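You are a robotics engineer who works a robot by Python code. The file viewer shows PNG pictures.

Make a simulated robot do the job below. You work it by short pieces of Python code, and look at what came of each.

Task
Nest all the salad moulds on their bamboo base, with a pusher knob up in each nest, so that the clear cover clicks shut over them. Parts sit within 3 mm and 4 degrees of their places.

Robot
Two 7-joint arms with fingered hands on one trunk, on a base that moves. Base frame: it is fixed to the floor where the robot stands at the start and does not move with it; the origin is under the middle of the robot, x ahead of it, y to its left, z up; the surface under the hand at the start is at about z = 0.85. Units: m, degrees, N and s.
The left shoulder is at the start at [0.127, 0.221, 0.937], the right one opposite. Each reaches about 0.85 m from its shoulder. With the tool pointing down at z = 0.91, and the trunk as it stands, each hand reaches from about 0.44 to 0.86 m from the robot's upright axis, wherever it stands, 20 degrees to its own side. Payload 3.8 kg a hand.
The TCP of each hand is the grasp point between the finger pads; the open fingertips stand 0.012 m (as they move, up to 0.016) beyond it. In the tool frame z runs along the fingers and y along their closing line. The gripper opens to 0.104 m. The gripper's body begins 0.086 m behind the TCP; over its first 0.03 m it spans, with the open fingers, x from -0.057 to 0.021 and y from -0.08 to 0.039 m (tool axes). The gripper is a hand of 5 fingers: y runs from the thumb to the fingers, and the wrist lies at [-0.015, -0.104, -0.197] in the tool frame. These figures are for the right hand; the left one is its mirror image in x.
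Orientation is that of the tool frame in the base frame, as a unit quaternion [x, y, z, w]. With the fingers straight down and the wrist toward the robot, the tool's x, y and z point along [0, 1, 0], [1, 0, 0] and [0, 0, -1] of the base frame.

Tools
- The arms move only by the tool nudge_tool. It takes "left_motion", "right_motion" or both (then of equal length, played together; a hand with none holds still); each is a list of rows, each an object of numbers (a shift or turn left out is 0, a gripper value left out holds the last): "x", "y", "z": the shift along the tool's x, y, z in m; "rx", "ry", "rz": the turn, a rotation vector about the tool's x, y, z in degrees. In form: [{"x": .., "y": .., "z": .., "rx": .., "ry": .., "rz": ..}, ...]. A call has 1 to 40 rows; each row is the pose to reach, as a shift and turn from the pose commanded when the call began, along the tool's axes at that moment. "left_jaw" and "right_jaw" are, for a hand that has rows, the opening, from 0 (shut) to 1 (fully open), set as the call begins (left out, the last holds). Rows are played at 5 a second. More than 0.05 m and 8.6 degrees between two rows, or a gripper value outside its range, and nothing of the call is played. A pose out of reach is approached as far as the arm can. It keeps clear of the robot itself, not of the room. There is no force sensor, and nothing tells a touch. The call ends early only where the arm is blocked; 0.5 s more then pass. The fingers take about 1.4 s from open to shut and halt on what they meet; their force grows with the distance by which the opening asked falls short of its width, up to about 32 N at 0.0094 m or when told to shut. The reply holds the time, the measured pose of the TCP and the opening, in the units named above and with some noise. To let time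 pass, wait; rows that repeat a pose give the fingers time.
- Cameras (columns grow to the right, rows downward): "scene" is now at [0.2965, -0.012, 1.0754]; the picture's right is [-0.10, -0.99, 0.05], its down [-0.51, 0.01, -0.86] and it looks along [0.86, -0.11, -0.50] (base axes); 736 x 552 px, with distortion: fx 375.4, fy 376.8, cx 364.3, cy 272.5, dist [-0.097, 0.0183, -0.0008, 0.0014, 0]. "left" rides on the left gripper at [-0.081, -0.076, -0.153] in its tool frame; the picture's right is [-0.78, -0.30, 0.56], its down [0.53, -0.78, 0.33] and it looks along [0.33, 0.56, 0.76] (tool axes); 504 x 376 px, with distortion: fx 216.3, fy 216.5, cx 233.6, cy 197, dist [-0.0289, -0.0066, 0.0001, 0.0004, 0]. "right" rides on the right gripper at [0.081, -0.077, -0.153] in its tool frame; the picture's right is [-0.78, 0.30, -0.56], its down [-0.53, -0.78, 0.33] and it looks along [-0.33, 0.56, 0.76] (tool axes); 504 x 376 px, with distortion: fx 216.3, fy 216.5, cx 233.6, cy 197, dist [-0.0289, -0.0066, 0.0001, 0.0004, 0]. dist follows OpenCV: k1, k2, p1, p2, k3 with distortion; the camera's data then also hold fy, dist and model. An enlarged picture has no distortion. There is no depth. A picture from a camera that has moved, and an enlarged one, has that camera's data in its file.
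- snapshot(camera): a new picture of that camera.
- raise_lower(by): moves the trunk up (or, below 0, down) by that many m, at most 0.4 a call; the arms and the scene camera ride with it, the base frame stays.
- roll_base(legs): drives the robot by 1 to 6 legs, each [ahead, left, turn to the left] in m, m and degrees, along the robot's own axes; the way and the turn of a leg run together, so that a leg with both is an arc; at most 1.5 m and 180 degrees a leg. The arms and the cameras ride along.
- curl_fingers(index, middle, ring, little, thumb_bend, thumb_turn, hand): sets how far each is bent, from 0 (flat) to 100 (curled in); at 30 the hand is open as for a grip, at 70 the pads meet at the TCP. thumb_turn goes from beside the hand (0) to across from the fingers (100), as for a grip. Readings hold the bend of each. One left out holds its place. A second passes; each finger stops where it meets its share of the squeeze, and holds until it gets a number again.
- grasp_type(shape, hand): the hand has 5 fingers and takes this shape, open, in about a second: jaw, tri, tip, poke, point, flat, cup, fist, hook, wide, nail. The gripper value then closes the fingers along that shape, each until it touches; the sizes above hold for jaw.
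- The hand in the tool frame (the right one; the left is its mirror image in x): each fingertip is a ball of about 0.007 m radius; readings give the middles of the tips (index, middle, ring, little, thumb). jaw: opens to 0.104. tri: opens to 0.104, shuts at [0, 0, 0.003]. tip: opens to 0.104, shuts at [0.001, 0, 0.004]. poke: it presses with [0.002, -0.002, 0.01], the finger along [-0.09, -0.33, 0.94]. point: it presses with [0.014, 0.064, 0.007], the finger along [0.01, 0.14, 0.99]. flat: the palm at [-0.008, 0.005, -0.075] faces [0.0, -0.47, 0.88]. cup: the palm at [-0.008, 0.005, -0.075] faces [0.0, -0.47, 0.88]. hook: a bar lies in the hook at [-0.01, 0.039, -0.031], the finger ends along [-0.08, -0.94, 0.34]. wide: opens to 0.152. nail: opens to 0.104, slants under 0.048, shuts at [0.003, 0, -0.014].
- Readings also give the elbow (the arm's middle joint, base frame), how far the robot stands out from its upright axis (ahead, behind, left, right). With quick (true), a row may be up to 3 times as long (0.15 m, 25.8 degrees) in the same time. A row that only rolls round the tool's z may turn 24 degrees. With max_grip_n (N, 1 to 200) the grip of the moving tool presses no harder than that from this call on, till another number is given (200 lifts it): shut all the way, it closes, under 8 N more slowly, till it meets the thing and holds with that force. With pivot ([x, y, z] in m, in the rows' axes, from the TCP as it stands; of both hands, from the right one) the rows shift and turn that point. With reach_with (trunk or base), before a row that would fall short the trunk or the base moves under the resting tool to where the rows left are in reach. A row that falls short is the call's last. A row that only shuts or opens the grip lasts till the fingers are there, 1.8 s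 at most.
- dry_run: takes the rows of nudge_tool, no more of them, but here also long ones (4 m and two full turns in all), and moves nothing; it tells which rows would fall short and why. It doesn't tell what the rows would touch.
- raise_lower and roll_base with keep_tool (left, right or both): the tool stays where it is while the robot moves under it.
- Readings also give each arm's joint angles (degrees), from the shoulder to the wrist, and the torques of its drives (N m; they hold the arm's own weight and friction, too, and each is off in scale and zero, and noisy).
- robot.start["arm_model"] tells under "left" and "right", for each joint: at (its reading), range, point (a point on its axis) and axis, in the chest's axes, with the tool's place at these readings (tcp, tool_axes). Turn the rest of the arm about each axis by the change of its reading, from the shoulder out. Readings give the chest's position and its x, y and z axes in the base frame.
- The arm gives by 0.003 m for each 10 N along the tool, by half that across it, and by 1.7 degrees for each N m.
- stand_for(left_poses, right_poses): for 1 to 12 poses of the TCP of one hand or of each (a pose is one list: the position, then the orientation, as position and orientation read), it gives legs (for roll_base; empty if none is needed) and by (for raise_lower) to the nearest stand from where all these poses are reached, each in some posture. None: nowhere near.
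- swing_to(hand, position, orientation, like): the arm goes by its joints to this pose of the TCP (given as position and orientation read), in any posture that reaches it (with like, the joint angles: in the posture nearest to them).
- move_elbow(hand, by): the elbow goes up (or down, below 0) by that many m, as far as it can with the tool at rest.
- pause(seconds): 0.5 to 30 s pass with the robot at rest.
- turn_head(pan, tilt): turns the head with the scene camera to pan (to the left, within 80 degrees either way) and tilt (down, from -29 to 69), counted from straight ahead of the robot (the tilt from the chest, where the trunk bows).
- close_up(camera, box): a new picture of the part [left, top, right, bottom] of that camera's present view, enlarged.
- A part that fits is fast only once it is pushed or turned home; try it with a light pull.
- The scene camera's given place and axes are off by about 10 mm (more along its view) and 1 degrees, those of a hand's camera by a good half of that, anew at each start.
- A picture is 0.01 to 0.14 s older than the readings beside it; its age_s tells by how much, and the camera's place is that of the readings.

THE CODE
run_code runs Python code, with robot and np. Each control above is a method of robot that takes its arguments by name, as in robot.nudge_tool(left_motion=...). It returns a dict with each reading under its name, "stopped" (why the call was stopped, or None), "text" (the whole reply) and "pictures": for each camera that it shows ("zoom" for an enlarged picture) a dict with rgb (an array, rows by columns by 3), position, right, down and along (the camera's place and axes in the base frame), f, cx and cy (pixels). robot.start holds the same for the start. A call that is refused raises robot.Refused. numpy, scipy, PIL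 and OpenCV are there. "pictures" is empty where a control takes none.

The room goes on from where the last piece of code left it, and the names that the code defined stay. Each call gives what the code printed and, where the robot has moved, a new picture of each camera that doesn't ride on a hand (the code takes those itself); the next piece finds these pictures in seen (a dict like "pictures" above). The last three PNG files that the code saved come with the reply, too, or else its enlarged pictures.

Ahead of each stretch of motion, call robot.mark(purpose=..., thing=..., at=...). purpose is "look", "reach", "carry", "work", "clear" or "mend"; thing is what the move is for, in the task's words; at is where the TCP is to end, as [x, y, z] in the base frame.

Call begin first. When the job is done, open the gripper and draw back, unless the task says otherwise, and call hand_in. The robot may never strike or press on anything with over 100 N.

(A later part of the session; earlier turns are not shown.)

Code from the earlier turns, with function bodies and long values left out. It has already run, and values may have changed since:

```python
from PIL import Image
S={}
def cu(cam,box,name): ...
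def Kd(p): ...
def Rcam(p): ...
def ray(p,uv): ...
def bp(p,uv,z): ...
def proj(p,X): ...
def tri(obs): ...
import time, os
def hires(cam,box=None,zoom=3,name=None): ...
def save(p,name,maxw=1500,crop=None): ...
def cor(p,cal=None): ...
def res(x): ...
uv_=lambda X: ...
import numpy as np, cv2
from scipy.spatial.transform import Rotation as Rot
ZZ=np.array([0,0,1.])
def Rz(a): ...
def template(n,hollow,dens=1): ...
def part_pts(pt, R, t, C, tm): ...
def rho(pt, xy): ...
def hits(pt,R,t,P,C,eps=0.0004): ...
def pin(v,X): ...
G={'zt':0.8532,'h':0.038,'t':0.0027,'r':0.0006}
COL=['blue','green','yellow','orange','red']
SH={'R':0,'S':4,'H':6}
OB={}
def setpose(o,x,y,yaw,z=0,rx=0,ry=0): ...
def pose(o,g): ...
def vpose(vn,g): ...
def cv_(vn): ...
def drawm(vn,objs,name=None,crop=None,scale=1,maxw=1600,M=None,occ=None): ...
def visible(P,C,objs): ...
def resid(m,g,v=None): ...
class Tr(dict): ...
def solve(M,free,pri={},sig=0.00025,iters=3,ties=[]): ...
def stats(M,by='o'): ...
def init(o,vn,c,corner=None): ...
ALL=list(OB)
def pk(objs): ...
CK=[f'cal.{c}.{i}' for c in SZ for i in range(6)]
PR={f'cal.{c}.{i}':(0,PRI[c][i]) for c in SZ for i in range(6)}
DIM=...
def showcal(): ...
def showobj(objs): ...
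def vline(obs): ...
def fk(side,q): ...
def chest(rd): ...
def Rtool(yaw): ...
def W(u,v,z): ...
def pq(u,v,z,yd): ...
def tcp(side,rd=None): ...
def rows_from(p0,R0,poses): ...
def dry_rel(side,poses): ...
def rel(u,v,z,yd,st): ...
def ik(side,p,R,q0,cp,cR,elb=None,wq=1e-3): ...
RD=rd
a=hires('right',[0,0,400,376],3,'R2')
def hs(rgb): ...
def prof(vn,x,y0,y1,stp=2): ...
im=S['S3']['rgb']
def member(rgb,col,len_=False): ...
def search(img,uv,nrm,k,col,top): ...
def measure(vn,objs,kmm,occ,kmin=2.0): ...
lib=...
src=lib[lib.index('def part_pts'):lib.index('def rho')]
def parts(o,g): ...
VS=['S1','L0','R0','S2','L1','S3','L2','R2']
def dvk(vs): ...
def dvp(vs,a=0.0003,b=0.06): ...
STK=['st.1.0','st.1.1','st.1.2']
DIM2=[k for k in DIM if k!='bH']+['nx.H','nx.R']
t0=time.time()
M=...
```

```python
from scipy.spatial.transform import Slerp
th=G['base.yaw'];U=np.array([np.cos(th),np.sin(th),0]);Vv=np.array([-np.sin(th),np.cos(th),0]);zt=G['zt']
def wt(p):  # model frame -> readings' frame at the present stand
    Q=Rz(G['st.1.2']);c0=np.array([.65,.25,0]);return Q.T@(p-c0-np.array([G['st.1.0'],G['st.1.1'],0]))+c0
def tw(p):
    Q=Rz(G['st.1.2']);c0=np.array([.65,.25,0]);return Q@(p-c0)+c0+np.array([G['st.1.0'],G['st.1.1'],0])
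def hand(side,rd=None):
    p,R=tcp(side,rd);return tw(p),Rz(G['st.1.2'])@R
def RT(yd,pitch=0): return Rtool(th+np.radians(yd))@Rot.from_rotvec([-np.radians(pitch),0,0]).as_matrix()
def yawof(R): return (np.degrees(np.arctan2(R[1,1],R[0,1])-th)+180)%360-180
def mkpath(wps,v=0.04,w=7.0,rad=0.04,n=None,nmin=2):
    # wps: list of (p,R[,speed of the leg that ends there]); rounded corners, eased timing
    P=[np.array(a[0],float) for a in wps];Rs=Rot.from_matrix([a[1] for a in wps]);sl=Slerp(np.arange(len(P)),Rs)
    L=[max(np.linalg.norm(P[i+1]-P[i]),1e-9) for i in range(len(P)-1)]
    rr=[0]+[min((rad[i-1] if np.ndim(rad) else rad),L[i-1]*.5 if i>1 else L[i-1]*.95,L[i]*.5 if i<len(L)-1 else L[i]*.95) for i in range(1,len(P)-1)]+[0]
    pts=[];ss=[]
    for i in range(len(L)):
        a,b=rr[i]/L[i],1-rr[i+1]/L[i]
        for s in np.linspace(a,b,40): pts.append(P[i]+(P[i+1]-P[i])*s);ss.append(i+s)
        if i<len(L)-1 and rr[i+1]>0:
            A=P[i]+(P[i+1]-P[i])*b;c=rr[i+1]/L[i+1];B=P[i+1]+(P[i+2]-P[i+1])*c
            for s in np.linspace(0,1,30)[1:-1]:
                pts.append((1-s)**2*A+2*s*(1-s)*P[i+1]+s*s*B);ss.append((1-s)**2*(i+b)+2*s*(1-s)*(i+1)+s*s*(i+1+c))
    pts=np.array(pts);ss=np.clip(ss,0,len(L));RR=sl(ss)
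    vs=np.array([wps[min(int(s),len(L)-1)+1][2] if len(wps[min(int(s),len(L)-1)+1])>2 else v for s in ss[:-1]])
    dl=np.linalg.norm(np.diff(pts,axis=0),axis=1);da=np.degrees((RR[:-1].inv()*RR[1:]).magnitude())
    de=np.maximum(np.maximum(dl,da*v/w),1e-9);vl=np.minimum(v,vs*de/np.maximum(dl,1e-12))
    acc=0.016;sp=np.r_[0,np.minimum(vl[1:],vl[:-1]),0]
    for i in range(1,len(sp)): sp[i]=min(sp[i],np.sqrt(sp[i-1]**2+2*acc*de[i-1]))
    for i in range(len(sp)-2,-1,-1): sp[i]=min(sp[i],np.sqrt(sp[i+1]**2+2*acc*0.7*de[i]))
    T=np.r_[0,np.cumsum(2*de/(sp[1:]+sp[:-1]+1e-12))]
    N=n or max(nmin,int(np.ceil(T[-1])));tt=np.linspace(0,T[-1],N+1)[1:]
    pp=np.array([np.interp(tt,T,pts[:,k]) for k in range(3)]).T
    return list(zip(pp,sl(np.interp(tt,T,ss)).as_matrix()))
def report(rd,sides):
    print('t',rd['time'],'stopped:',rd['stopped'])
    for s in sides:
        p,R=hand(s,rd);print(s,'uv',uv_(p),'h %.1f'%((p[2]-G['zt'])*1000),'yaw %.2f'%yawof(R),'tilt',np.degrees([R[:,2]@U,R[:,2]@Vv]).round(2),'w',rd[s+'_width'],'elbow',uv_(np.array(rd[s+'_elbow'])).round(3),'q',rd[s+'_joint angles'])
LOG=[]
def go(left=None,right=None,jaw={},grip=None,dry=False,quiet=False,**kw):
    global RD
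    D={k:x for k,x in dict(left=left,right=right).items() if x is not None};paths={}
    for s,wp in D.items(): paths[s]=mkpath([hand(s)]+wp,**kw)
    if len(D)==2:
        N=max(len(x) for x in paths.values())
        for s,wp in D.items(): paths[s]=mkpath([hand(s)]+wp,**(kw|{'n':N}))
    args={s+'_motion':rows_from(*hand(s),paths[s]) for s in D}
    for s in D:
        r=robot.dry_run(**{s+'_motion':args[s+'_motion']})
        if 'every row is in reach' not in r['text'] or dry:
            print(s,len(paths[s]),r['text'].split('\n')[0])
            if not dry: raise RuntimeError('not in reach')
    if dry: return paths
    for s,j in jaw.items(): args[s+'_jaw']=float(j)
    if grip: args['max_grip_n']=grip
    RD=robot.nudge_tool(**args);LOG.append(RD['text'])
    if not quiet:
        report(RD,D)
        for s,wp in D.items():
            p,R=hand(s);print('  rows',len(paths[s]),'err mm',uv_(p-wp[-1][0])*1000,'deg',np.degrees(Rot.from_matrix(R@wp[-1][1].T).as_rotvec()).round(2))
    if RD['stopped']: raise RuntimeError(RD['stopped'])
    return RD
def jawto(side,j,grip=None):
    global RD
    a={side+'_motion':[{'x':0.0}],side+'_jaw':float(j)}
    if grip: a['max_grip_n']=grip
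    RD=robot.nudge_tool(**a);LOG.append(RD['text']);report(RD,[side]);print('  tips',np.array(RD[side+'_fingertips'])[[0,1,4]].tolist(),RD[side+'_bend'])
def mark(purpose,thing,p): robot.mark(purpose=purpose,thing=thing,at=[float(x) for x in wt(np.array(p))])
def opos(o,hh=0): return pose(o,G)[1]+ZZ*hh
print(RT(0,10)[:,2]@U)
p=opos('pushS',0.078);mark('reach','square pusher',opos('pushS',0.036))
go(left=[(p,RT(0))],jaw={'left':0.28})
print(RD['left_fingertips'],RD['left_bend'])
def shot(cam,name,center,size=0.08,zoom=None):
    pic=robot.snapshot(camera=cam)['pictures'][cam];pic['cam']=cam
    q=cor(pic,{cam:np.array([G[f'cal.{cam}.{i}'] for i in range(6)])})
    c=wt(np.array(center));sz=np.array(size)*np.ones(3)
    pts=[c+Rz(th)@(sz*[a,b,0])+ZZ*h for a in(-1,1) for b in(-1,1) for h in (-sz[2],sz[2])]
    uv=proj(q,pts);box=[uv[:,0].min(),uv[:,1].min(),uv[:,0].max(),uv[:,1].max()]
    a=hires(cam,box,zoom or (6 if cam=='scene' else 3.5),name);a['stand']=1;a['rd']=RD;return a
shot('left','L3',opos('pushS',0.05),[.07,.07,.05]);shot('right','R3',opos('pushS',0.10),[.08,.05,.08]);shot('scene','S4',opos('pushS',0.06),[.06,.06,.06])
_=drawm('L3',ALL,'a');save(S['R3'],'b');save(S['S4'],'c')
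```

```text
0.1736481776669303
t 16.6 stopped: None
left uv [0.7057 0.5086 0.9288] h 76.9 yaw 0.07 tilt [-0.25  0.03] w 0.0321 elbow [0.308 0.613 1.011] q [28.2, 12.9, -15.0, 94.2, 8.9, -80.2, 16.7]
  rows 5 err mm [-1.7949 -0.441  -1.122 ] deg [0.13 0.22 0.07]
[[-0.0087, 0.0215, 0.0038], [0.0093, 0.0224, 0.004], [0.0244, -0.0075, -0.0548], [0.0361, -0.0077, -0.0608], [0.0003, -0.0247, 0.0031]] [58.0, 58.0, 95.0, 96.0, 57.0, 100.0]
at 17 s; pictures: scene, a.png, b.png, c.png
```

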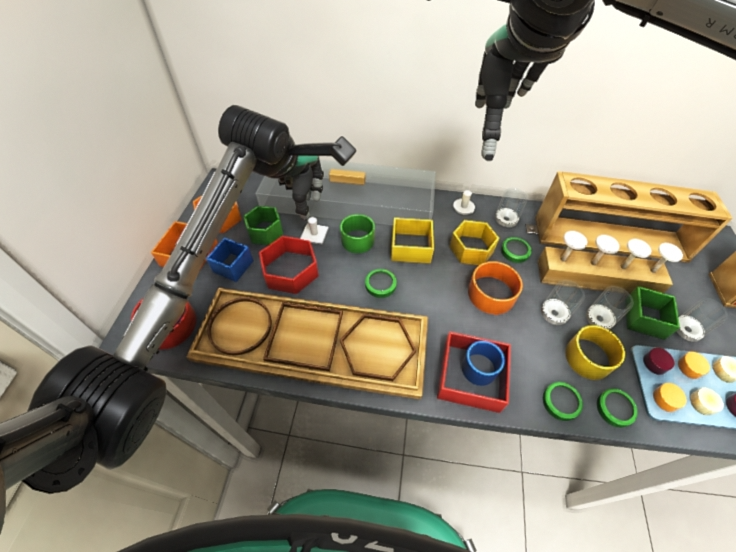

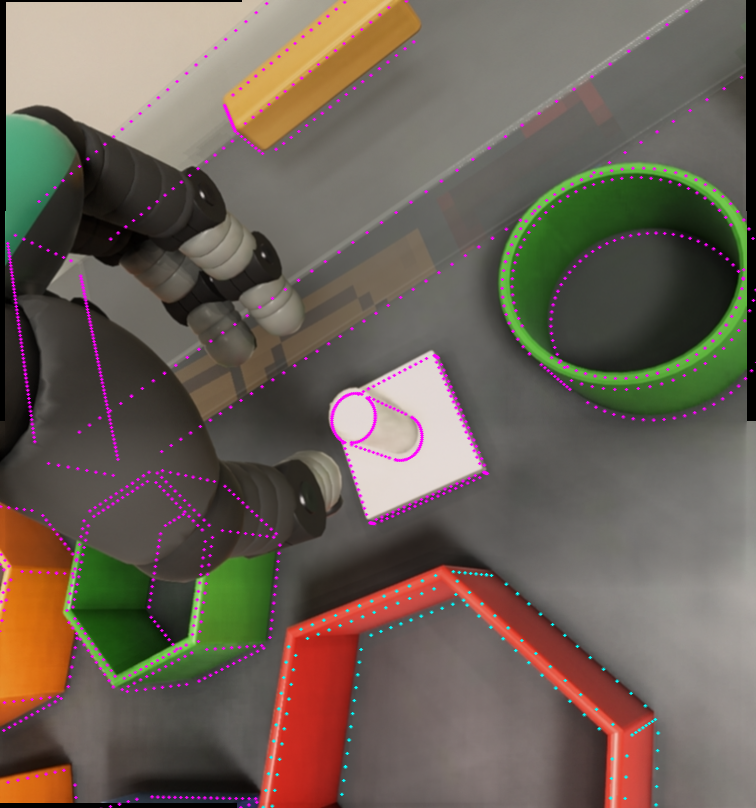

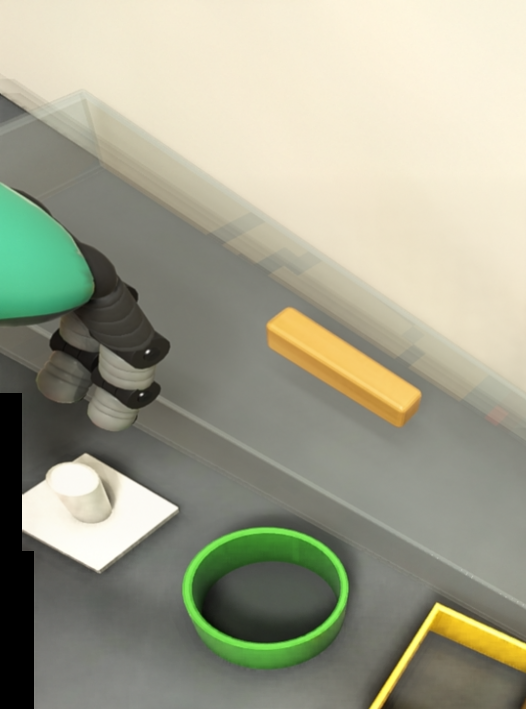

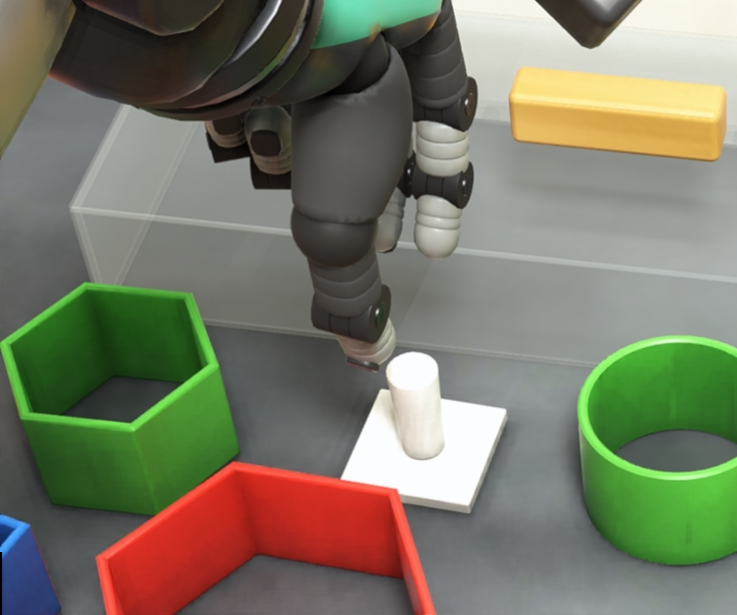

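```python
for k in ['L3','R3','S4']: print(k,S[k]['position'],S[k]['spread'])
rr=robot.snapshot(camera='left');print([k for k in rr.keys()]);print(rr['pictures']['left']['position'], rr.get('left_position'))
VS+=['L3','R3','S4']
PRB={'st.1.0':(0,.005),'st.1.1':(0,.005),'st.1.2':(0,.01)}
MM={}
for kmm,sig in [(3,.001),(1.5,.0004),(.8,.0002)]:
    for v in VS:
        if v not in MM or v in('L3','R3','S4'): MM[v]=measure(v,ALL,kmm if v in('L3','R3','S4') else .8,ALL)
    M=sum(MM.values(),[])
    sd=solve(M,pk(ALL)+CK+['zt']+STK+dvk(VS)+DIM2,PR|dvp(VS)|PRB,sig,2)
print(stats(M,'v'));showcal();print(G['zt'],G['a.redS'],[G[k] for k in STK])
for v in VS: print(v,np.array([G[f'dv.{v}.{i}']*1000 for i in range(3)]),np.degrees([G[f'dv.{v}.{i}'] for i in range(3,6)]))
p,R=hand('left')
for nm,ob in dict(pip=[('L3',(203,195)),('R3',(149,352)),('S4',(470,101))],dip=[('L3',(262,254)),('R3',(143,395)),('S4',(467,184))],thumb=[('L3',(302,499)),('S4',(380,314))],tip=[('L3',(280,314)),('R3',(112,407)),('S4',(437,234))],tipm=[('L3',(231,342)),('R3',(61,380))]).items():
    X,e=tri([(cv_(v),uv) for v,uv in ob]);print(nm,R.T@(X-p)*1000,e)
im=drawm('L3',ALL,scale=2)
for t in np.array(RD['left_fingertips'])[[0,1,4]]:
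    uv,z=pin(vpose('L3',G),(p+R@t)[None]);cv2.circle(im,tuple((uv[0]*2).astype(int)),int(2*.007*S['L3']['f']/z[0]),(0,255,0),1)
save(im,'a')
im=drawm('S4',ALL,scale=2)
for t in np.array(RD['left_fingertips'])[[0,1,4]]:
    uv,z=pin(vpose('S4',G),(p+R@t)[None]);cv2.circle(im,tuple((uv[0]*2).astype(int)),int(2*.007*S['S4']['f']/z[0]),(0,255,0),1)
_=save(im,'b')
```

```text
L3 [0.7479 0.1562 1.0832] [0. 0. 0.]
R3 [0.6894 0.0814 1.2726] [0. 0. 0.]
S4 [0.3494 0.2336 1.3724] [0. 0. 0.]
['stopped', 'text', 'taken', 'pictures']
[0.7479 0.1562 1.0832] None
{'S1': (1998, 0.1), 'L0': (2564, 0.08), 'R0': (2386, 0.07), 'S2': (2252, 0.07), 'L1': (2001, 0.09), 'S3': (3214, 0.05), 'L2': (1211, 0.07), 'R2': (1200, 0.08), 'L3': (511, 0.07), 'R3': (458, 0.06), 'S4': (545, 0.08)}
scene [10.1475 -1.4727  5.5447] [ 0.0242  0.263  -0.2081] [1.7163 0.8134 0.706 ]
left [-1.5015  9.2821 -6.9943] [ 0.155  -0.3832  0.3211] [0.9234 1.5653 0.8425]
right [-2.0982  0.6853 -4.7857] [ 0.0571  0.1524 -0.7001] [1.7495 0.6711 0.9119]
0.8525450329139665 0.043986152542937314 [np.float64(-0.0021590336937160532), np.float64(-0.0002663061939376144), np.float64(0.0003420491543936012)]
S1 [-0.0852 -0.058  -0.1811] [-0.0446 -0.0148  0.0008]
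L0 [-0.3671 -0.147  -0.1414] [ 0.1067 -0.0349 -0.0056]
R0 [-0.0154  0.1333  0.0545] [ 0.046  -0.0193 -0.0112]
S2 [0.0304 0.1173 0.118 ] [ 0.0043 -0.0239 -0.0112]
L1 [0.4928 0.2039 0.5141] [-0.0824  0.0433  0.0383]
S3 [ 0.0236 -0.0142  0.0052] [ 0.018   0.0226 -0.0075]
L2 [-0.5032 -0.5672 -0.4579] [ 0.0566 -0.055  -0.0069]
R2 [-0.051  -0.1169 -0.009 ] [-0.028   0.0215 -0.0041]
L3 [0.3689 0.5626 0.0724] [-0.0787  0.0411 -0.0211]
R3 [ 0.0545 -0.0126 -0.0543] [-0.0172 -0.      0.0052]
S4 [ 0.0497 -0.0478  0.0614] [0.0225 0.0176 0.0167]
pip [-16.2132  34.5904 -38.9762] [array([ 0.6, -2.4]), array([-0.1,  0.7]), array([-2. ,  0.2])]
dip [-14.2735  28.9404 -13.6977] [array([ 2.7, -0.6]), array([-0.1, -0. ]), array([-2. , -1.4])]
thumb [ -5.3393 -35.9328 -20.0348] [array([ 3. , -0.5]), array([-2. , -1.4])]
tip [-4.4606 23.4797  2.9365] [array([-2.6, -4.5]), array([0.6, 3.2]), array([-3. ,  0.9])]
tipm [14.869  24.9607  5.2483] [array([-2.3,  1. ]), array([2.2, 1.3])]
at 17 s; pictures: a.png, b.png
```

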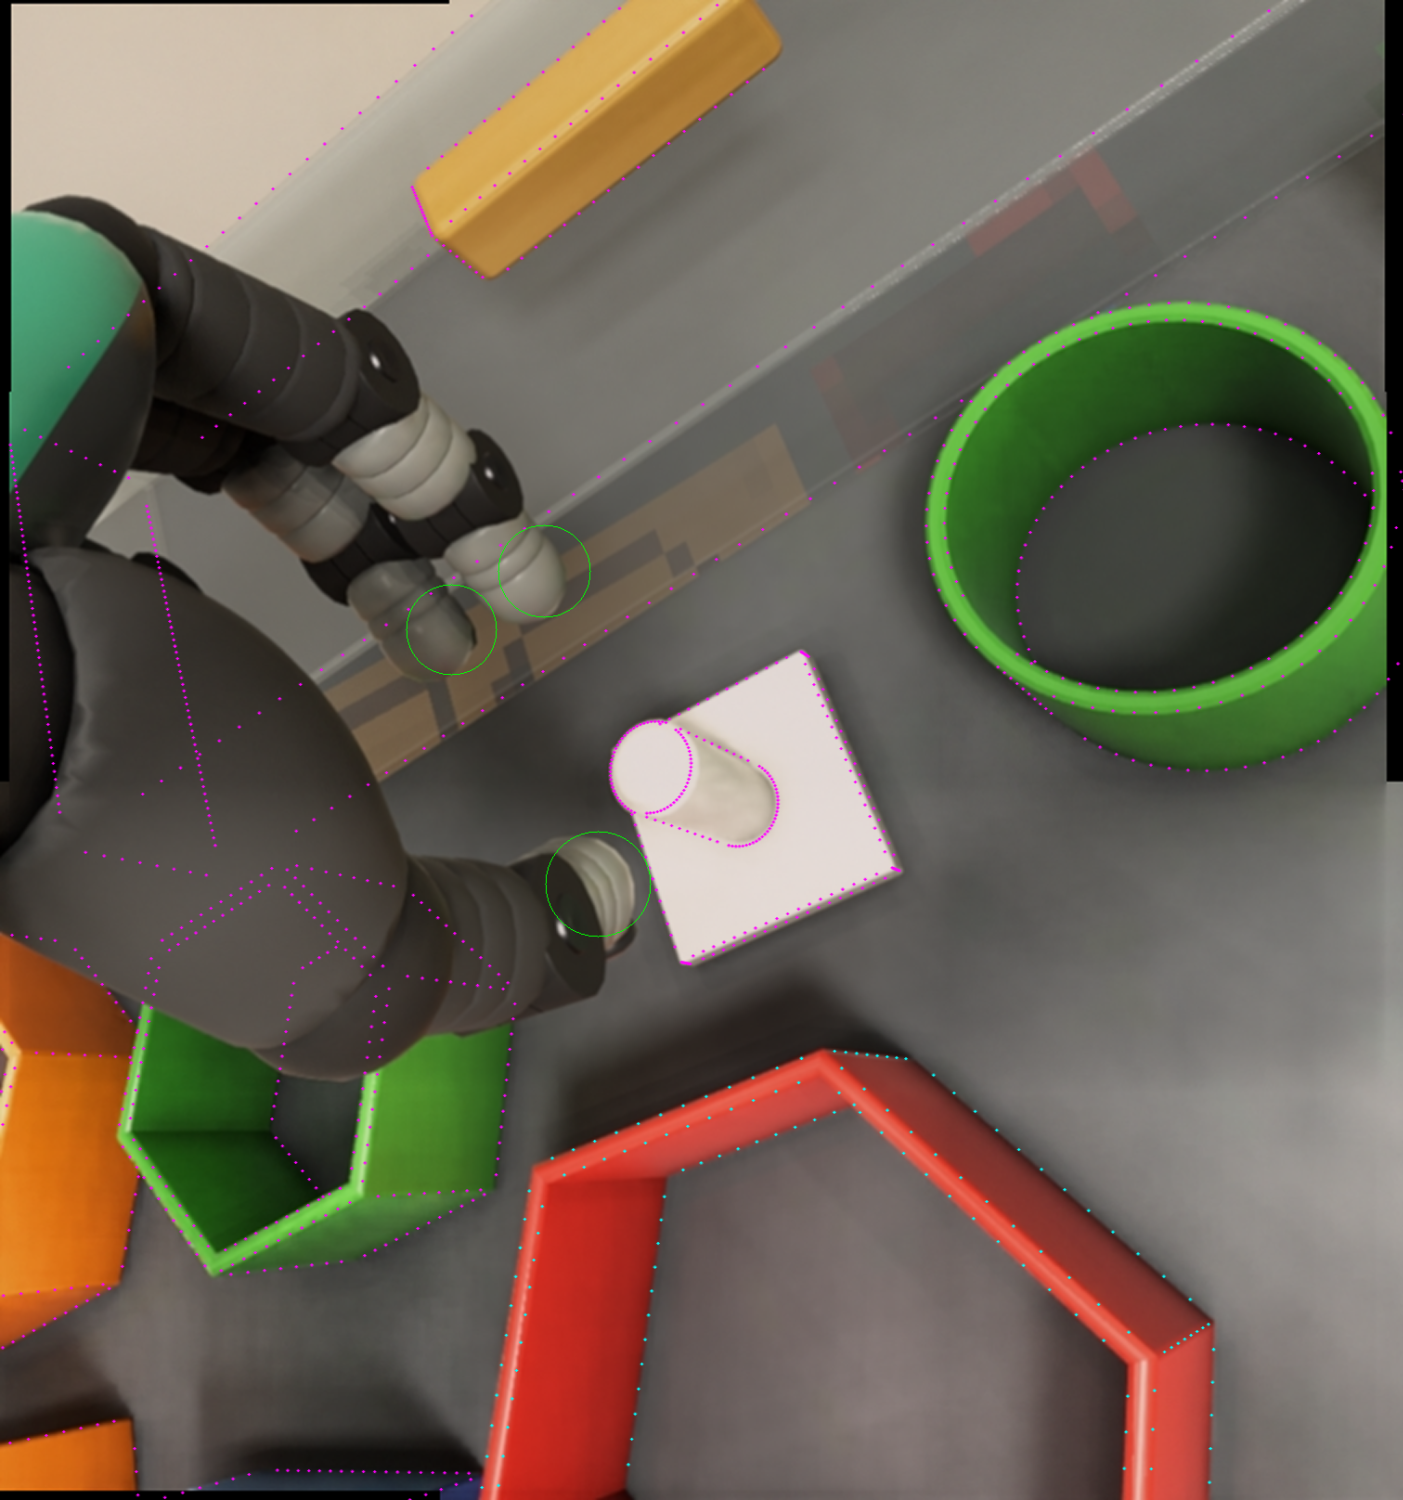

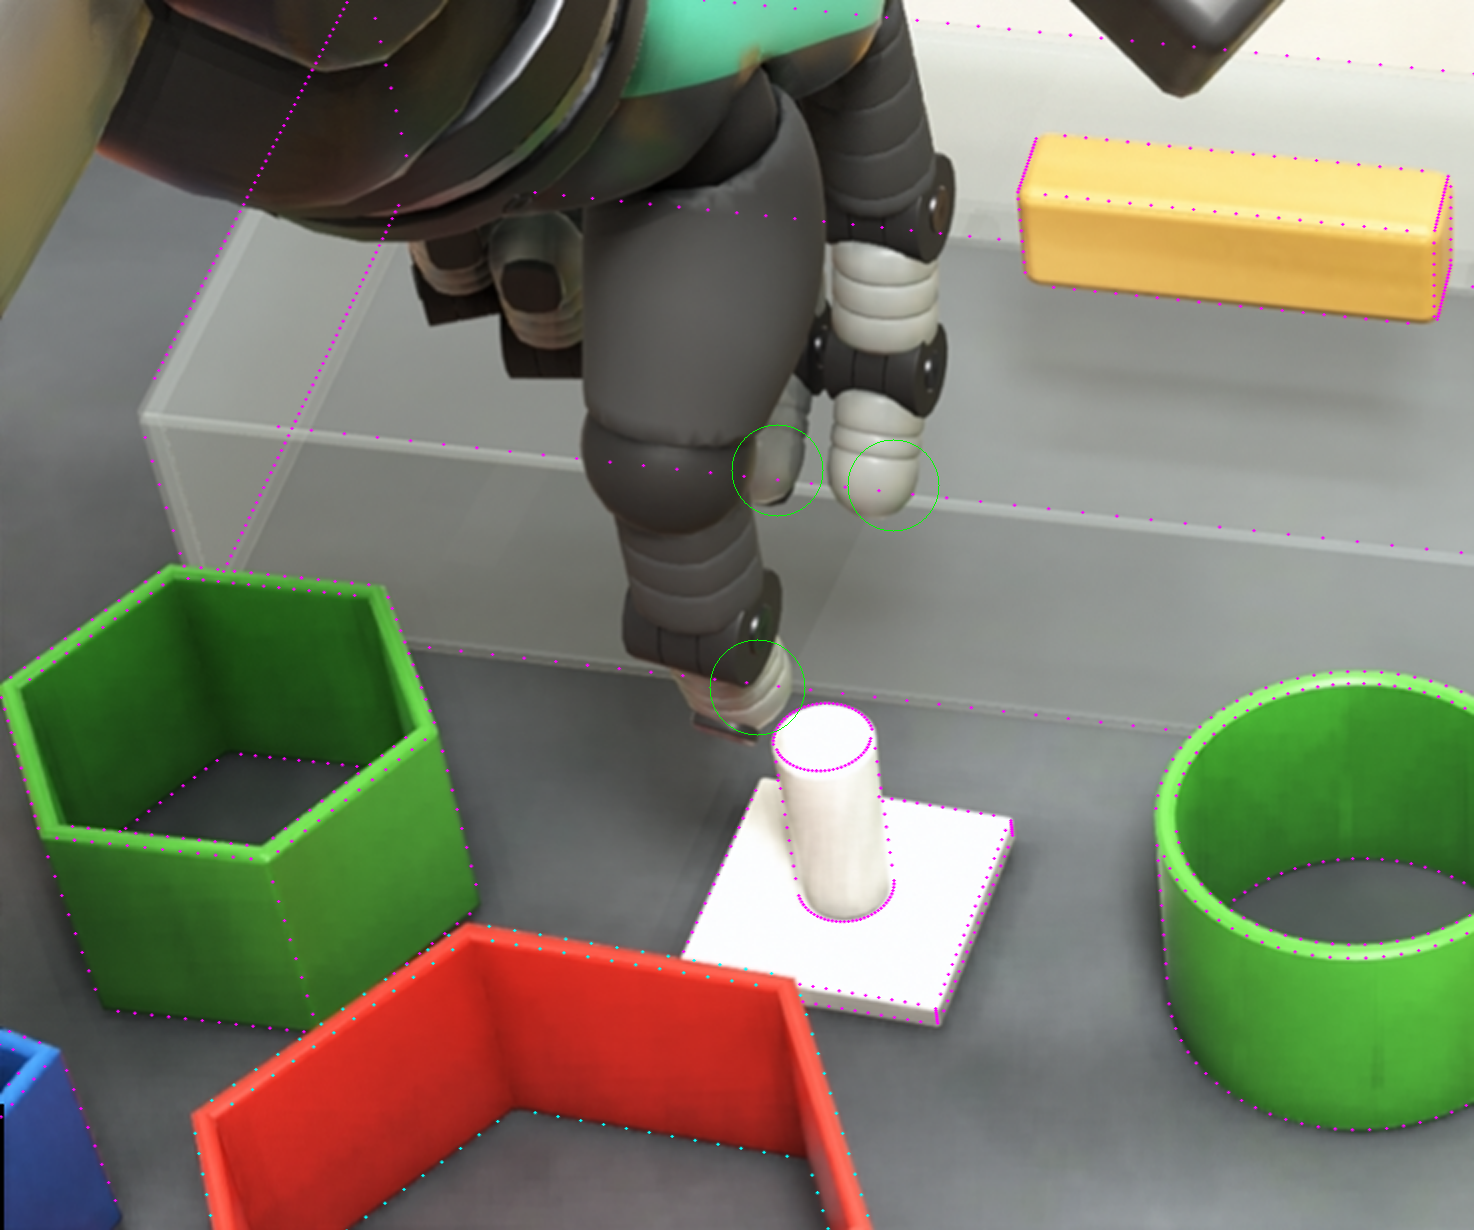

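```python
_resid=resid
def resid(m,g,v=None):
    if 'pt' in m:
        X=m['pt'];st_=m.get('stand')
        if st_: 
            Q=Rz(g['st.1.2']);c0=np.array([.65,.25,0]);X=Q@(X-c0)+c0+np.array([g['st.1.0'],g['st.1.1'],0])
        return (pin(vpose(m['v'],g),X[None])[0][0]-m['uv'])
    return _resid(m,g,v)
def tipobs(vn,side,i,uv,w=0.7):
    rd=S[vn]['rd'];p,R=tcp(side,rd);X=p+R@np.array(rd[side+'_fingertips'][i])
    d=np.linalg.norm(X-S[vn]['position'])
    return dict(v=vn,o='tip',pt=X,uv=np.array(uv,float),stand=S[vn].get('stand'),ppm=np.ones(2)*S[vn]['f']/d*4,w=np.ones(2)*w*2)
TIPS=[tipobs('L3','left',0,(280.7,312)),tipobs('L3','left',1,(231,342)),tipobs('R3','left',0,(112,406)),tipobs('R3','left',1,(61,380)),tipobs('S4','left',0,(437,236.5))]
PRB={'st.1.0':(0,.0005),'st.1.1':(0,.0005),'st.1.2':(0,.001)}
for it in range(2):
    sd=solve(sum(MM.values(),[])+TIPS,pk(ALL)+CK+['zt']+STK+dvk(VS)+DIM2,PR|dvp(VS,.0004,.07)|PRB,.0002,2)
showcal();print(G['zt'],G['a.redS'],[G[k] for k in STK]);print([resid(m,G).round(1) for m in TIPS])
for v in VS: print(v,np.array([G[f'dv.{v}.{i}']*1000 for i in range(3)]),np.degrees([G[f'dv.{v}.{i}'] for i in range(3,6)]))
def tipview(vn,side,sc=3,idx=(0,1,4),pad=70):
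    rd=S[vn]['rd'];p,R=tcp(side,rd);T=np.array([p+R@t for t in np.array(rd[side+'_fingertips'])[list(idx)]])
    if S[vn].get('stand'): T=np.array([tw(t) for t in T])
    uv,z=pin(vpose(vn,G),T);x0,y0=np.maximum(0,uv.min(0)-pad).astype(int);x1,y1=(uv.max(0)+pad).astype(int)
    im=cv2.resize(S[vn]['rgb'][y0:y1,x0:x1],None,fx=sc,fy=sc,interpolation=cv2.INTER_CUBIC)
    for q,zz in zip(uv,z): cv2.circle(im,tuple(((q-[x0,y0]+.5)*sc).astype(int)),int(sc*.007*S[vn]['f']/zz),(0,255,0),1)
    print(vn,'origin',x0,y0,'pred',uv.round(1).tolist());return im
def side_by_side(ims):
    H=max(i.shape[0] for i in ims);return np.hstack([np.pad(i,((0,H-i.shape[0]),(0,6),(0,0))) for i in ims])
S['R0']['rd']=robot.start;S['L0']['rd']=robot.start
save(side_by_side([tipview('L3','left'),tipview('S4','left'),tipview('R3','left',idx=(0,1))]),'a',2000)
_=save(side_by_side([tipview('R2','right',2),tipview('R0','right',2)]),'b',2000)
```

```text
scene [13.0287 -1.8146  5.2987] [ 0.0222  0.2591 -0.2101] [0.7562 0.7514 0.7553]
left [ 0.1136  6.9927 -7.2569] [ 0.1511 -0.3812  0.3178] [0.6261 0.64   0.8791]
right [ 0.4942  1.125  -3.3475] [ 0.0476  0.1419 -0.7071] [0.8227 0.6838 0.7053]
0.852265897999237 0.044036154686847864 [np.float64(-0.0004011940059405194), np.float64(-2.684507051540522e-05), np.float64(0.0001128861937089251)]
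[array([6.2, 3.6]), array([6.1, 4.5]), array([-0.8, 12.4]), array([1.8, 9.7]), array([0.4, 7.4])]
S1 [-0.0778 -0.1388 -0.1939] [-0.046  -0.0082  0.0052]
L0 [-0.6008 -0.147  -0.145 ] [ 0.1112 -0.0362  0.0009]
R0 [0.0057 0.0966 0.142 ] [ 0.0569 -0.0075 -0.0009]
S2 [0.0325 0.1302 0.0215] [ 0.0083 -0.0199 -0.0074]
L1 [0.5525 0.0651 0.6186] [-0.0708  0.0384  0.0395]
S3 [0.032  0.0488 0.0697] [ 0.0196  0.0175 -0.0131]
L2 [-0.4744 -0.5749 -0.5432] [ 0.0404 -0.0472 -0.0059]
R2 [-0.0707 -0.096  -0.0336] [-0.0332  0.0166 -0.012 ]
L3 [0.5239 0.7267 0.0458] [-0.0778  0.0375 -0.0283]
R3 [ 0.07    0.0106 -0.1193] [-0.0228 -0.0064 -0.001 ]
S4 [ 0.0558 -0.0461  0.1086] [0.0183 0.0126 0.0136]
L3 origin 167 245 pred [[286.9, 315.6], [237.1, 346.5], [314.9, 484.9]]
S4 origin 298 166 pred [[437.4, 243.9], [379.8, 236.2], [369.0, 344.9]]
R3 origin 0 319 pred [[111.2, 418.4], [62.8, 389.7]]
R2 origin 598 517 pred [[774.3, 587.6], [807.5, 614.5], [668.3, 937.3]]
R0 origin 816 712 pred [[1026.8, 782.1], [1070.7, 817.6], [886.5, 1243.5]]
at 17 s; pictures: a.png, b.png
```

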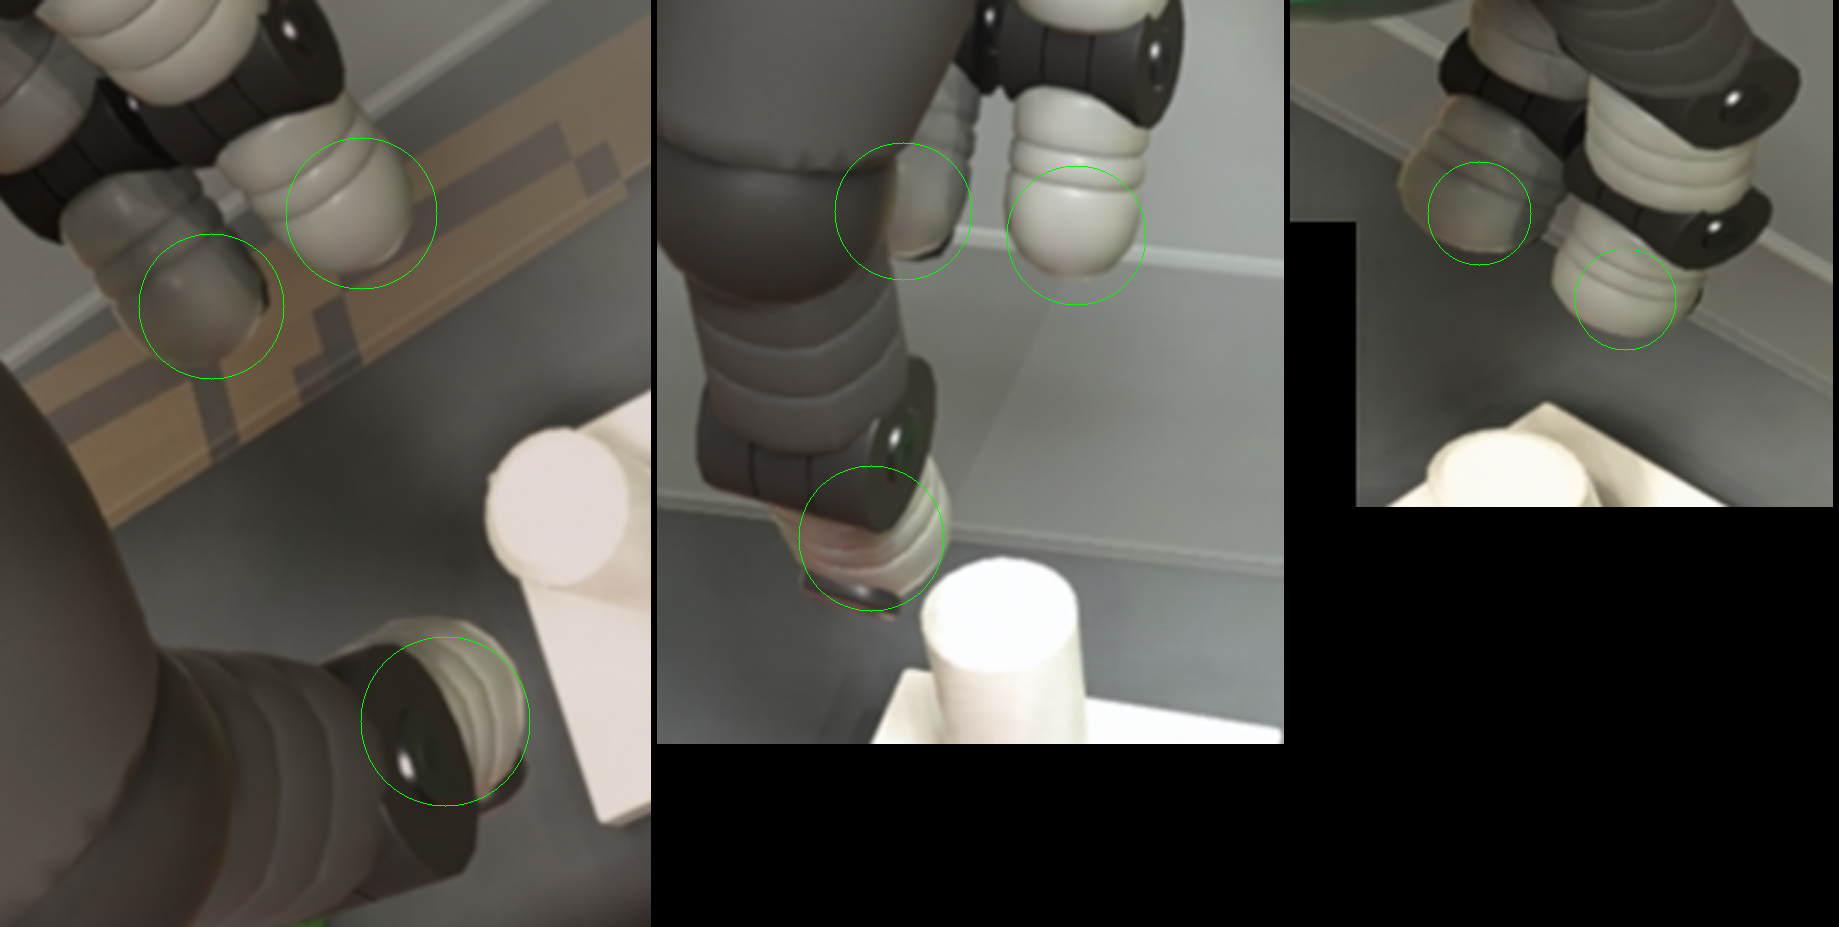

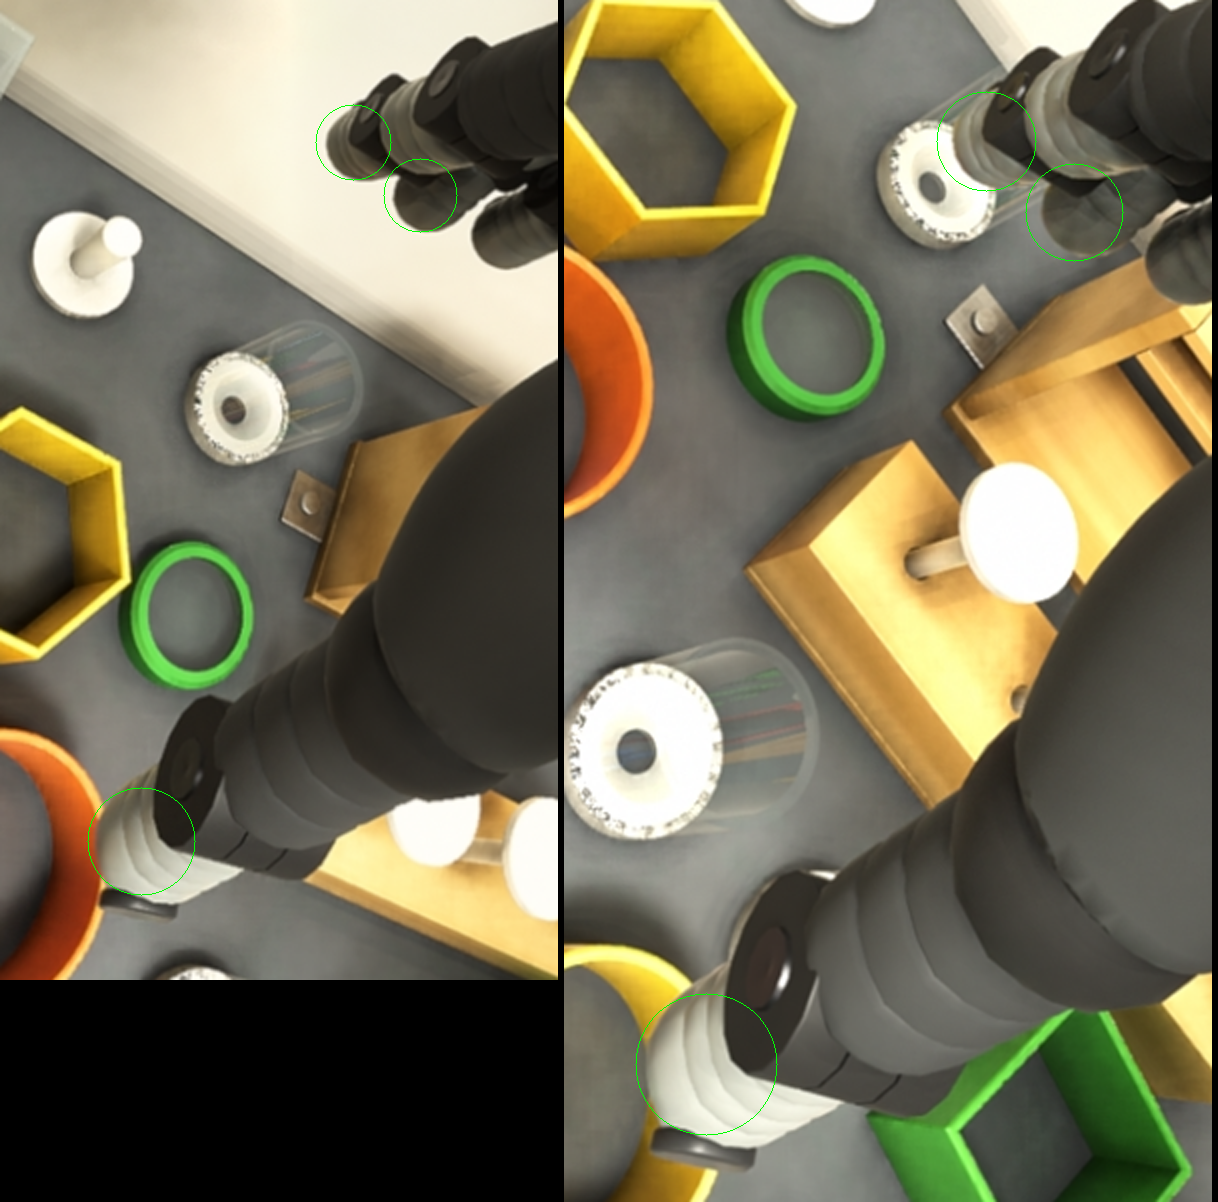

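```python
for m in TIPS: m['pt']=m['pt']+ZZ*0.0015
th=G['base.yaw'];U=np.array([np.cos(th),np.sin(th),0]);Vv=np.array([-np.sin(th),np.cos(th),0]);zt=G['zt']
showobj(ALL);report(RD,['left'])
go(left=[(opos('pushS',0.032),RT(0))],v=0.02)
jawto('left',0,grip=7)
shot('left','L4',opos('pushS',0.02),[.05,.05,.03]);shot('scene','S5',opos('pushS',0.02),[.04,.04,.03])
_=save(side_by_side([drawm('L4',ALL,scale=1.5),drawm('S5',ALL,scale=1.5)]),'a',2000)
```

```text
redS [0.5184 0.0224 0.8523] [0.471  0.2177] -5.24
blueR [0.5267 0.0062 0.8523] [0.4848 0.2059] 22.33
orangeR [ 0.645  -0.0676  0.8523] [0.6223 0.1825] 22.33
yellowR [ 0.5002 -0.165   0.8523] [0.5254 0.0374] 22.33
yellowS [0.7754 0.0325 0.8523] [0.7049 0.3247] 4.15
yellowH [ 0.7448 -0.0738  0.8523] [0.7169 0.2148] 0.1
greenR [0.8138 0.1241 0.8523] [0.7056 0.424 ] 22.33
greenS [ 0.5368 -0.3012  0.8523] [ 0.6109 -0.0747] -11.6
redH [0.7712 0.2537 0.8523] [0.6169 0.5277] -3.48
greenH [0.876  0.2905 0.8523] [0.6999 0.6016] 0.75
blueS [0.8055 0.3537 0.8523] [0.6107 0.6332] -15.49
orangeS [0.855  0.4351 0.8523] [0.6255 0.7274] -5.61
orangeH [0.9393 0.3779 0.8523] [0.7252 0.7065] 1.14
redR [0.7078 0.4601 0.8523] [0.4799 0.6945] 22.33
blueH [0.7084 0.4594 0.8523] [0.4807 0.6941] 13.45
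pushS [0.8489 0.2003 0.8523] [0.7091 0.5079] -3.61
pushH [1.0369 0.3626 0.8523] [0.8213 0.7294] 2.63
pushR [ 0.8541 -0.1043  0.8523] [0.8296 0.228 ] 22.33
base [0.6278 0.2398 0.8523] [0.4896 0.4603] 0.0
cover [0.9322 0.1176 0.8523] [0.8176 0.463 ] 0.07
t 16.6 stopped: None
left uv [0.7064 0.5091 0.9288] h 76.5 yaw 0.07 tilt [-0.25  0.03] w 0.0321 elbow [0.308 0.613 1.011] q [28.2, 12.9, -15.0, 94.2, 8.9, -80.2, 16.7]
t 18.0 stopped: None
left uv [0.7108 0.5088 0.8869] h 34.6 yaw 0.16 tilt [0.32 0.06] w 0.0281 elbow [0.297 0.609 1.006] q [25.8, 12.4, -15.8, 89.5, 7.4, -72.9, 17.1]
  rows 4 err mm [1.6864 0.9774 2.6341] deg [-0.06 -0.32  0.16]
t 19.3 stopped: None
left uv [0.7111 0.5085 0.8867] h 34.4 yaw 0.00 tilt [0.32 0.06] w 0.0096 elbow [0.297 0.609 1.006] q [25.9, 12.4, -15.8, 89.4, 7.5, -72.9, 17.0]
  tips [[-0.0087, 0.0119, 0.004], [0.0083, 0.012, 0.004], [0.0003, -0.0125, 0.0028]] [66.0, 67.0, 96.0, 97.0, 66.0, 100.0]
at 19 s; pictures: scene, a.png
```

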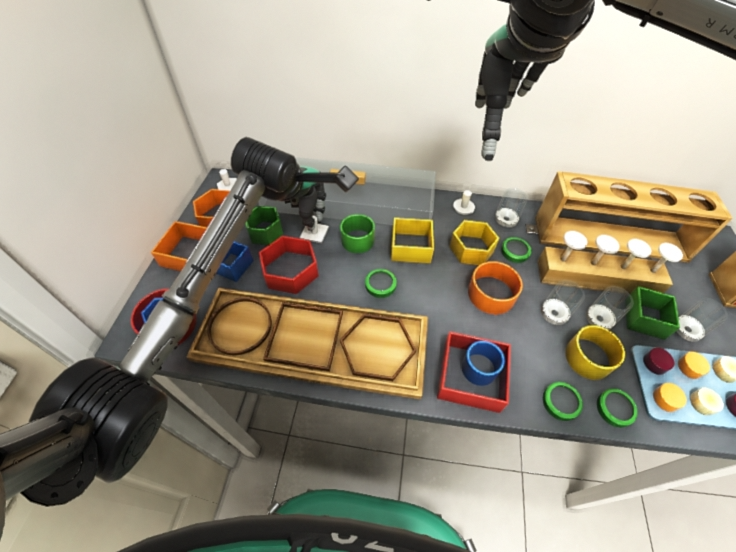

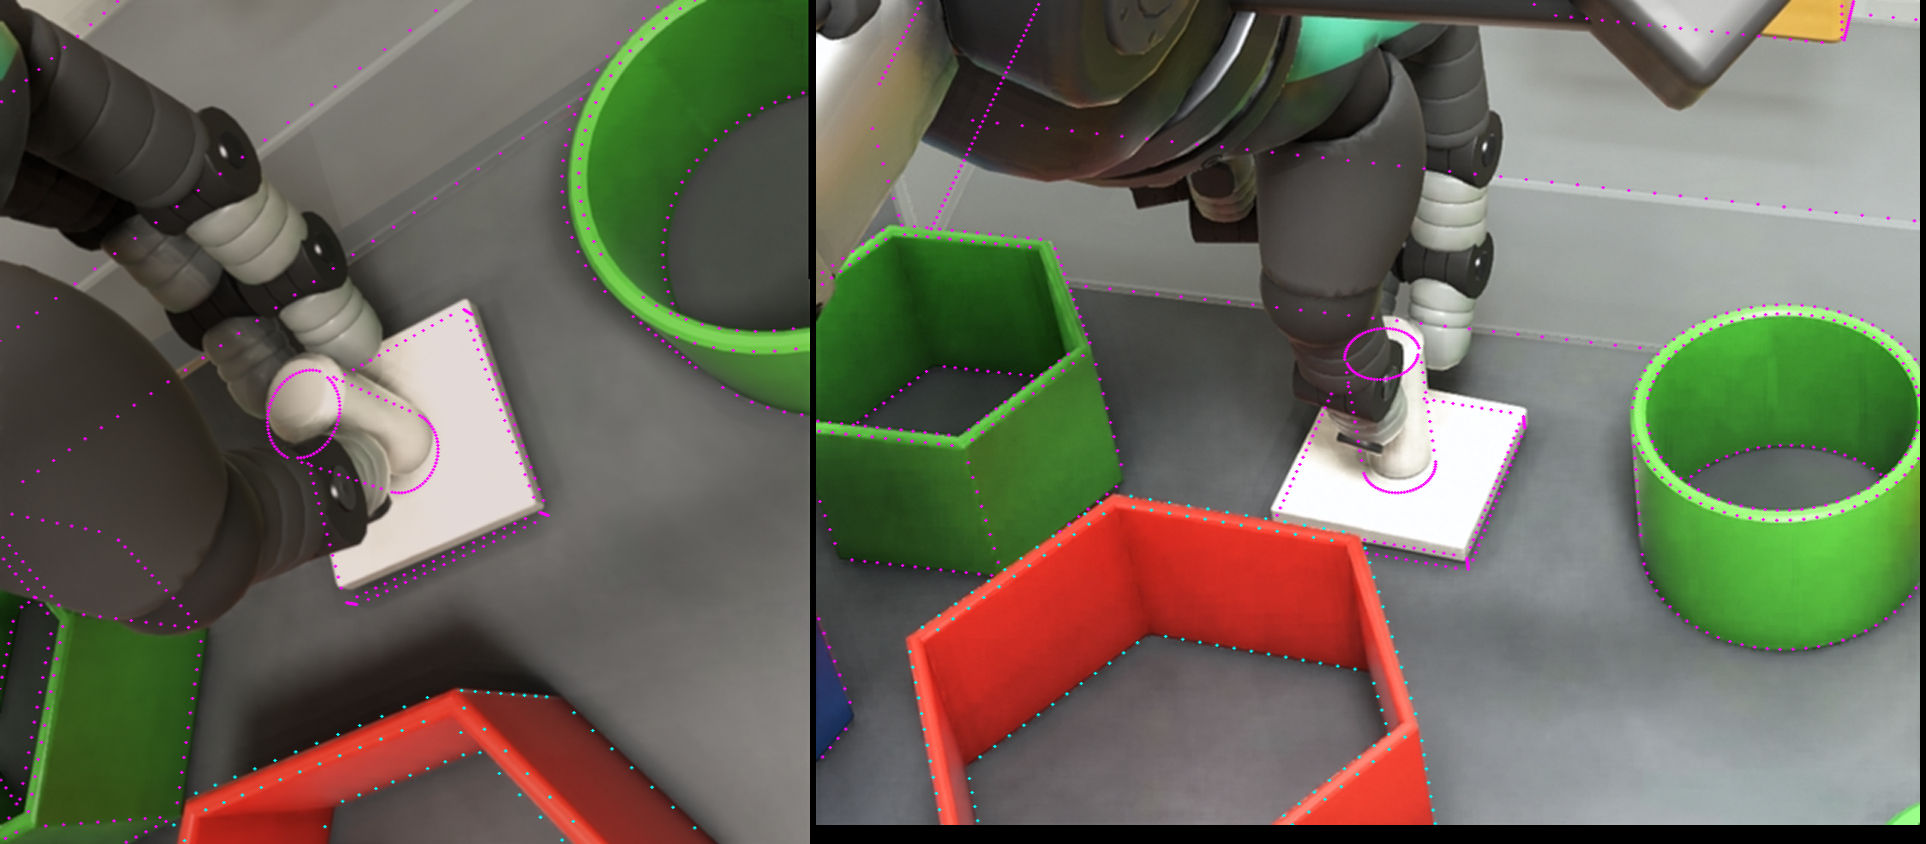

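```python
def nestpos(s):
    R,t=pose('base',G);return t+R@np.array([G['nx.'+s],G['ny.'+s],G['bH']])
def fit(views,move=(),held=None,steps=((3,.001),(2,.0006),(1.2,.0003),(.8,.0002),(.7,.0002)),objs=None,extra=(),pri={},verbose=True):
    objs=objs or ALL
    fr=dvk(views)+pk([o for o in move if o!=held])+list(extra)
    if held: fr+=[f'{held}.{k}' for k in ['x','y','z','rx','ry']+([] if held[-1]=='R' else ['yaw'])]
    pr=dvp(views,.0007,.12)|pri
    for kmm,sig in steps:
        M=sum([measure(v,objs,kmm,ALL) for v in views],[])
        sd=solve(M,fr,pr,sig,2)
    if verbose:
        for v in views: print(' ',v,stats([m for m in M if m['v']==v and (m['o'] in move or m['o'] in(held,'base'))]),'dv',(np.array([G[f'dv.{v}.{i}']*1000 for i in range(3)])).round(2),np.degrees([G[f'dv.{v}.{i}'] for i in range(3,6)]).round(2))
        if held: print('  sd',{k.split('.')[1]:round(float(sd[k]*(1000 if k[-2]=='.' else 57.3)),2) for k in fr if k.startswith(held+'.')})
    return M
def truehand(vn):
    side=S[vn]['cam'];R1,t1=vpose(vn,G)[:2];g={k:v for k,v in G.items() if not k.startswith('dv.')};R0,t0=vpose(vn,g)[:2]
    p,R=hand(side,S[vn]['rd']);D=R1@R0.T;return t1+D@(p-t0),D@R
def inhand(o,vn):
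    p,R=truehand(vn);Ro,to=pose(o,G);return R.T@(to-p),R.T@Ro
def put(o,p,R):
    z=R[:,2];ax=np.cross(ZZ,z);w=ax/(np.linalg.norm(ax)+1e-12)*np.arccos(np.clip(z[2],-1,1));Ry=Rot.from_rotvec(-w).as_matrix()@R
    setpose(o,p[0],p[1],np.arctan2(Ry[1,0],Ry[0,0]),p[2]-G['zt']-(G['bH'] if OB[o]=='base' else 0),w[0],w[1])
def follow(o,side,ih):
    p,R=hand(side);put(o,p+R@ih[0],R@ih[1])
def oerr(o):
    R,t=pose(o,G);s=o[-1];per={'S':90,'H':60}.get(s,0);e=uv_(t-nestpos(s))*1000
    y=(np.degrees(G[o+'.yaw']-G['base.yaw'])+per/2)%per-per/2 if per else 0
    return f"{o}: du {e[0]:.2f} dv {e[1]:.2f} dz {e[2]:.2f} yaw {y:.2f} tilt {np.degrees(R[:,2]@U):.2f} {np.degrees(R[:,2]@Vv):.2f}"
def handfor(o,ih,p,yhand,level=True,dyaw=0):
    # hand pose that puts the held thing at p, square to the base, with the hand's yaw nearest yhand
    per={'S':90,'H':60}.get(o[-1],180 if o=='cover' else 0);R0=RT(yhand) if np.isscalar(yhand) else yhand;Ro=R0@ih[1]
    if level:
        z=Ro[:,2];ax=np.cross(z,ZZ);R0=Rot.from_rotvec(ax/(np.linalg.norm(ax)+1e-12)*np.arccos(np.clip(z[2],-1,1))).as_matrix()@R0;Ro=R0@ih[1]
    if per:
        e=(np.degrees(np.arctan2(Ro[1,0],Ro[0,0])-G['base.yaw'])-dyaw+per/2)%per-per/2;R0=Rz(-np.radians(e))@R0
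    return p-R0@ih[0],R0
def showih(ih):
    z=ih[1][:,2];print('  in hand mm',(ih[0]*1000).round(2),'tilt',np.degrees(z[:2]).round(2))
# tracked commanded poses
CMD={}
p,R=hand('left');CMD['left']=(p-W(.0005,.0006,.0017),Rot.from_rotvec(np.radians([-.03,.12,0])).as_matrix()@R)
CMD['right']=hand('right')
def go(left=None,right=None,jaw={},grip=None,dry=False,quiet=False,hold=0,**kw):
    global RD
    D={k:x for k,x in dict(left=left,right=right).items() if x is not None};paths={}
    for s,wp in D.items(): paths[s]=mkpath([CMD[s]]+wp,**kw)
    if len(D)==2:
        N=max(len(x) for x in paths.values())
        for s,wp in D.items(): paths[s]=mkpath([CMD[s]]+wp,**(kw|{'n':N}))
    args={s+'_motion':rows_from(*CMD[s],paths[s]+paths[s][-1:]*hold) for s in D}
    for s in D:
        r=robot.dry_run(**{s+'_motion':args[s+'_motion']})
        if 'every row is in reach' not in r['text'] or dry:
            print(s,len(paths[s]),r['text'].split('\n')[0])
            if not dry: raise RuntimeError('not in reach')
    if dry: return paths
    for s,j in jaw.items(): args[s+'_jaw']=float(j)
    if grip: args['max_grip_n']=grip
    RD=robot.nudge_tool(**args);LOG.append(RD['text'])
    for s,wp in D.items(): CMD[s]=(np.array(wp[-1][0]),wp[-1][1])
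    if not quiet:
        report(RD,D)
        for s,wp in D.items():
            p,R=hand(s);w=Rot.from_matrix(R@wp[-1][1].T).as_rotvec();print('  rows',len(paths[s]),'meas-cmd mm',(uv_(p-wp[-1][0])*1000).round(2),'deg',np.degrees(uv_(w)).round(2))
    if RD['stopped']: raise RuntimeError(RD['stopped'])
    return RD
OB['pushS']='held';G['pushS.x']+=0.0015*U[0];G['pushS.y']+=0.0015*U[1]
M=fit(['L4','S5'],held='pushS');ih=inhand('pushS','L4');showih(ih);showobj(['pushS']);print(oerr('pushS'))
_=save(side_by_side([drawm('L4',ALL,scale=1.5),drawm('S5',ALL,scale=1.5)]),'a',2000)
```

```text
L4 {'pushS': (72, 0.1)} dv [-0.86 -0.1  -0.31] [ 0.   -0.07  0.01]
  S5 {'pushS': (88, 0.08)} dv [0.2  0.25 0.03] [0.03 0.   0.01]
  sd {'x': 0.43, 'y': 0.16, 'z': 0.53, 'rx': 0.52, 'ry': 0.6, 'yaw': 0.69}
  in hand mm [-1.14  0.13 34.36] tilt [-0.66  0.6 ]
pushS [0.8514 0.1996 0.8532] [0.7117 0.5082] -5.62
pushS: du 222.12 dv 40.76 dz -15.36 yaw -5.62 tilt 0.24 -0.78
at 19 s; pictures: a.png
```

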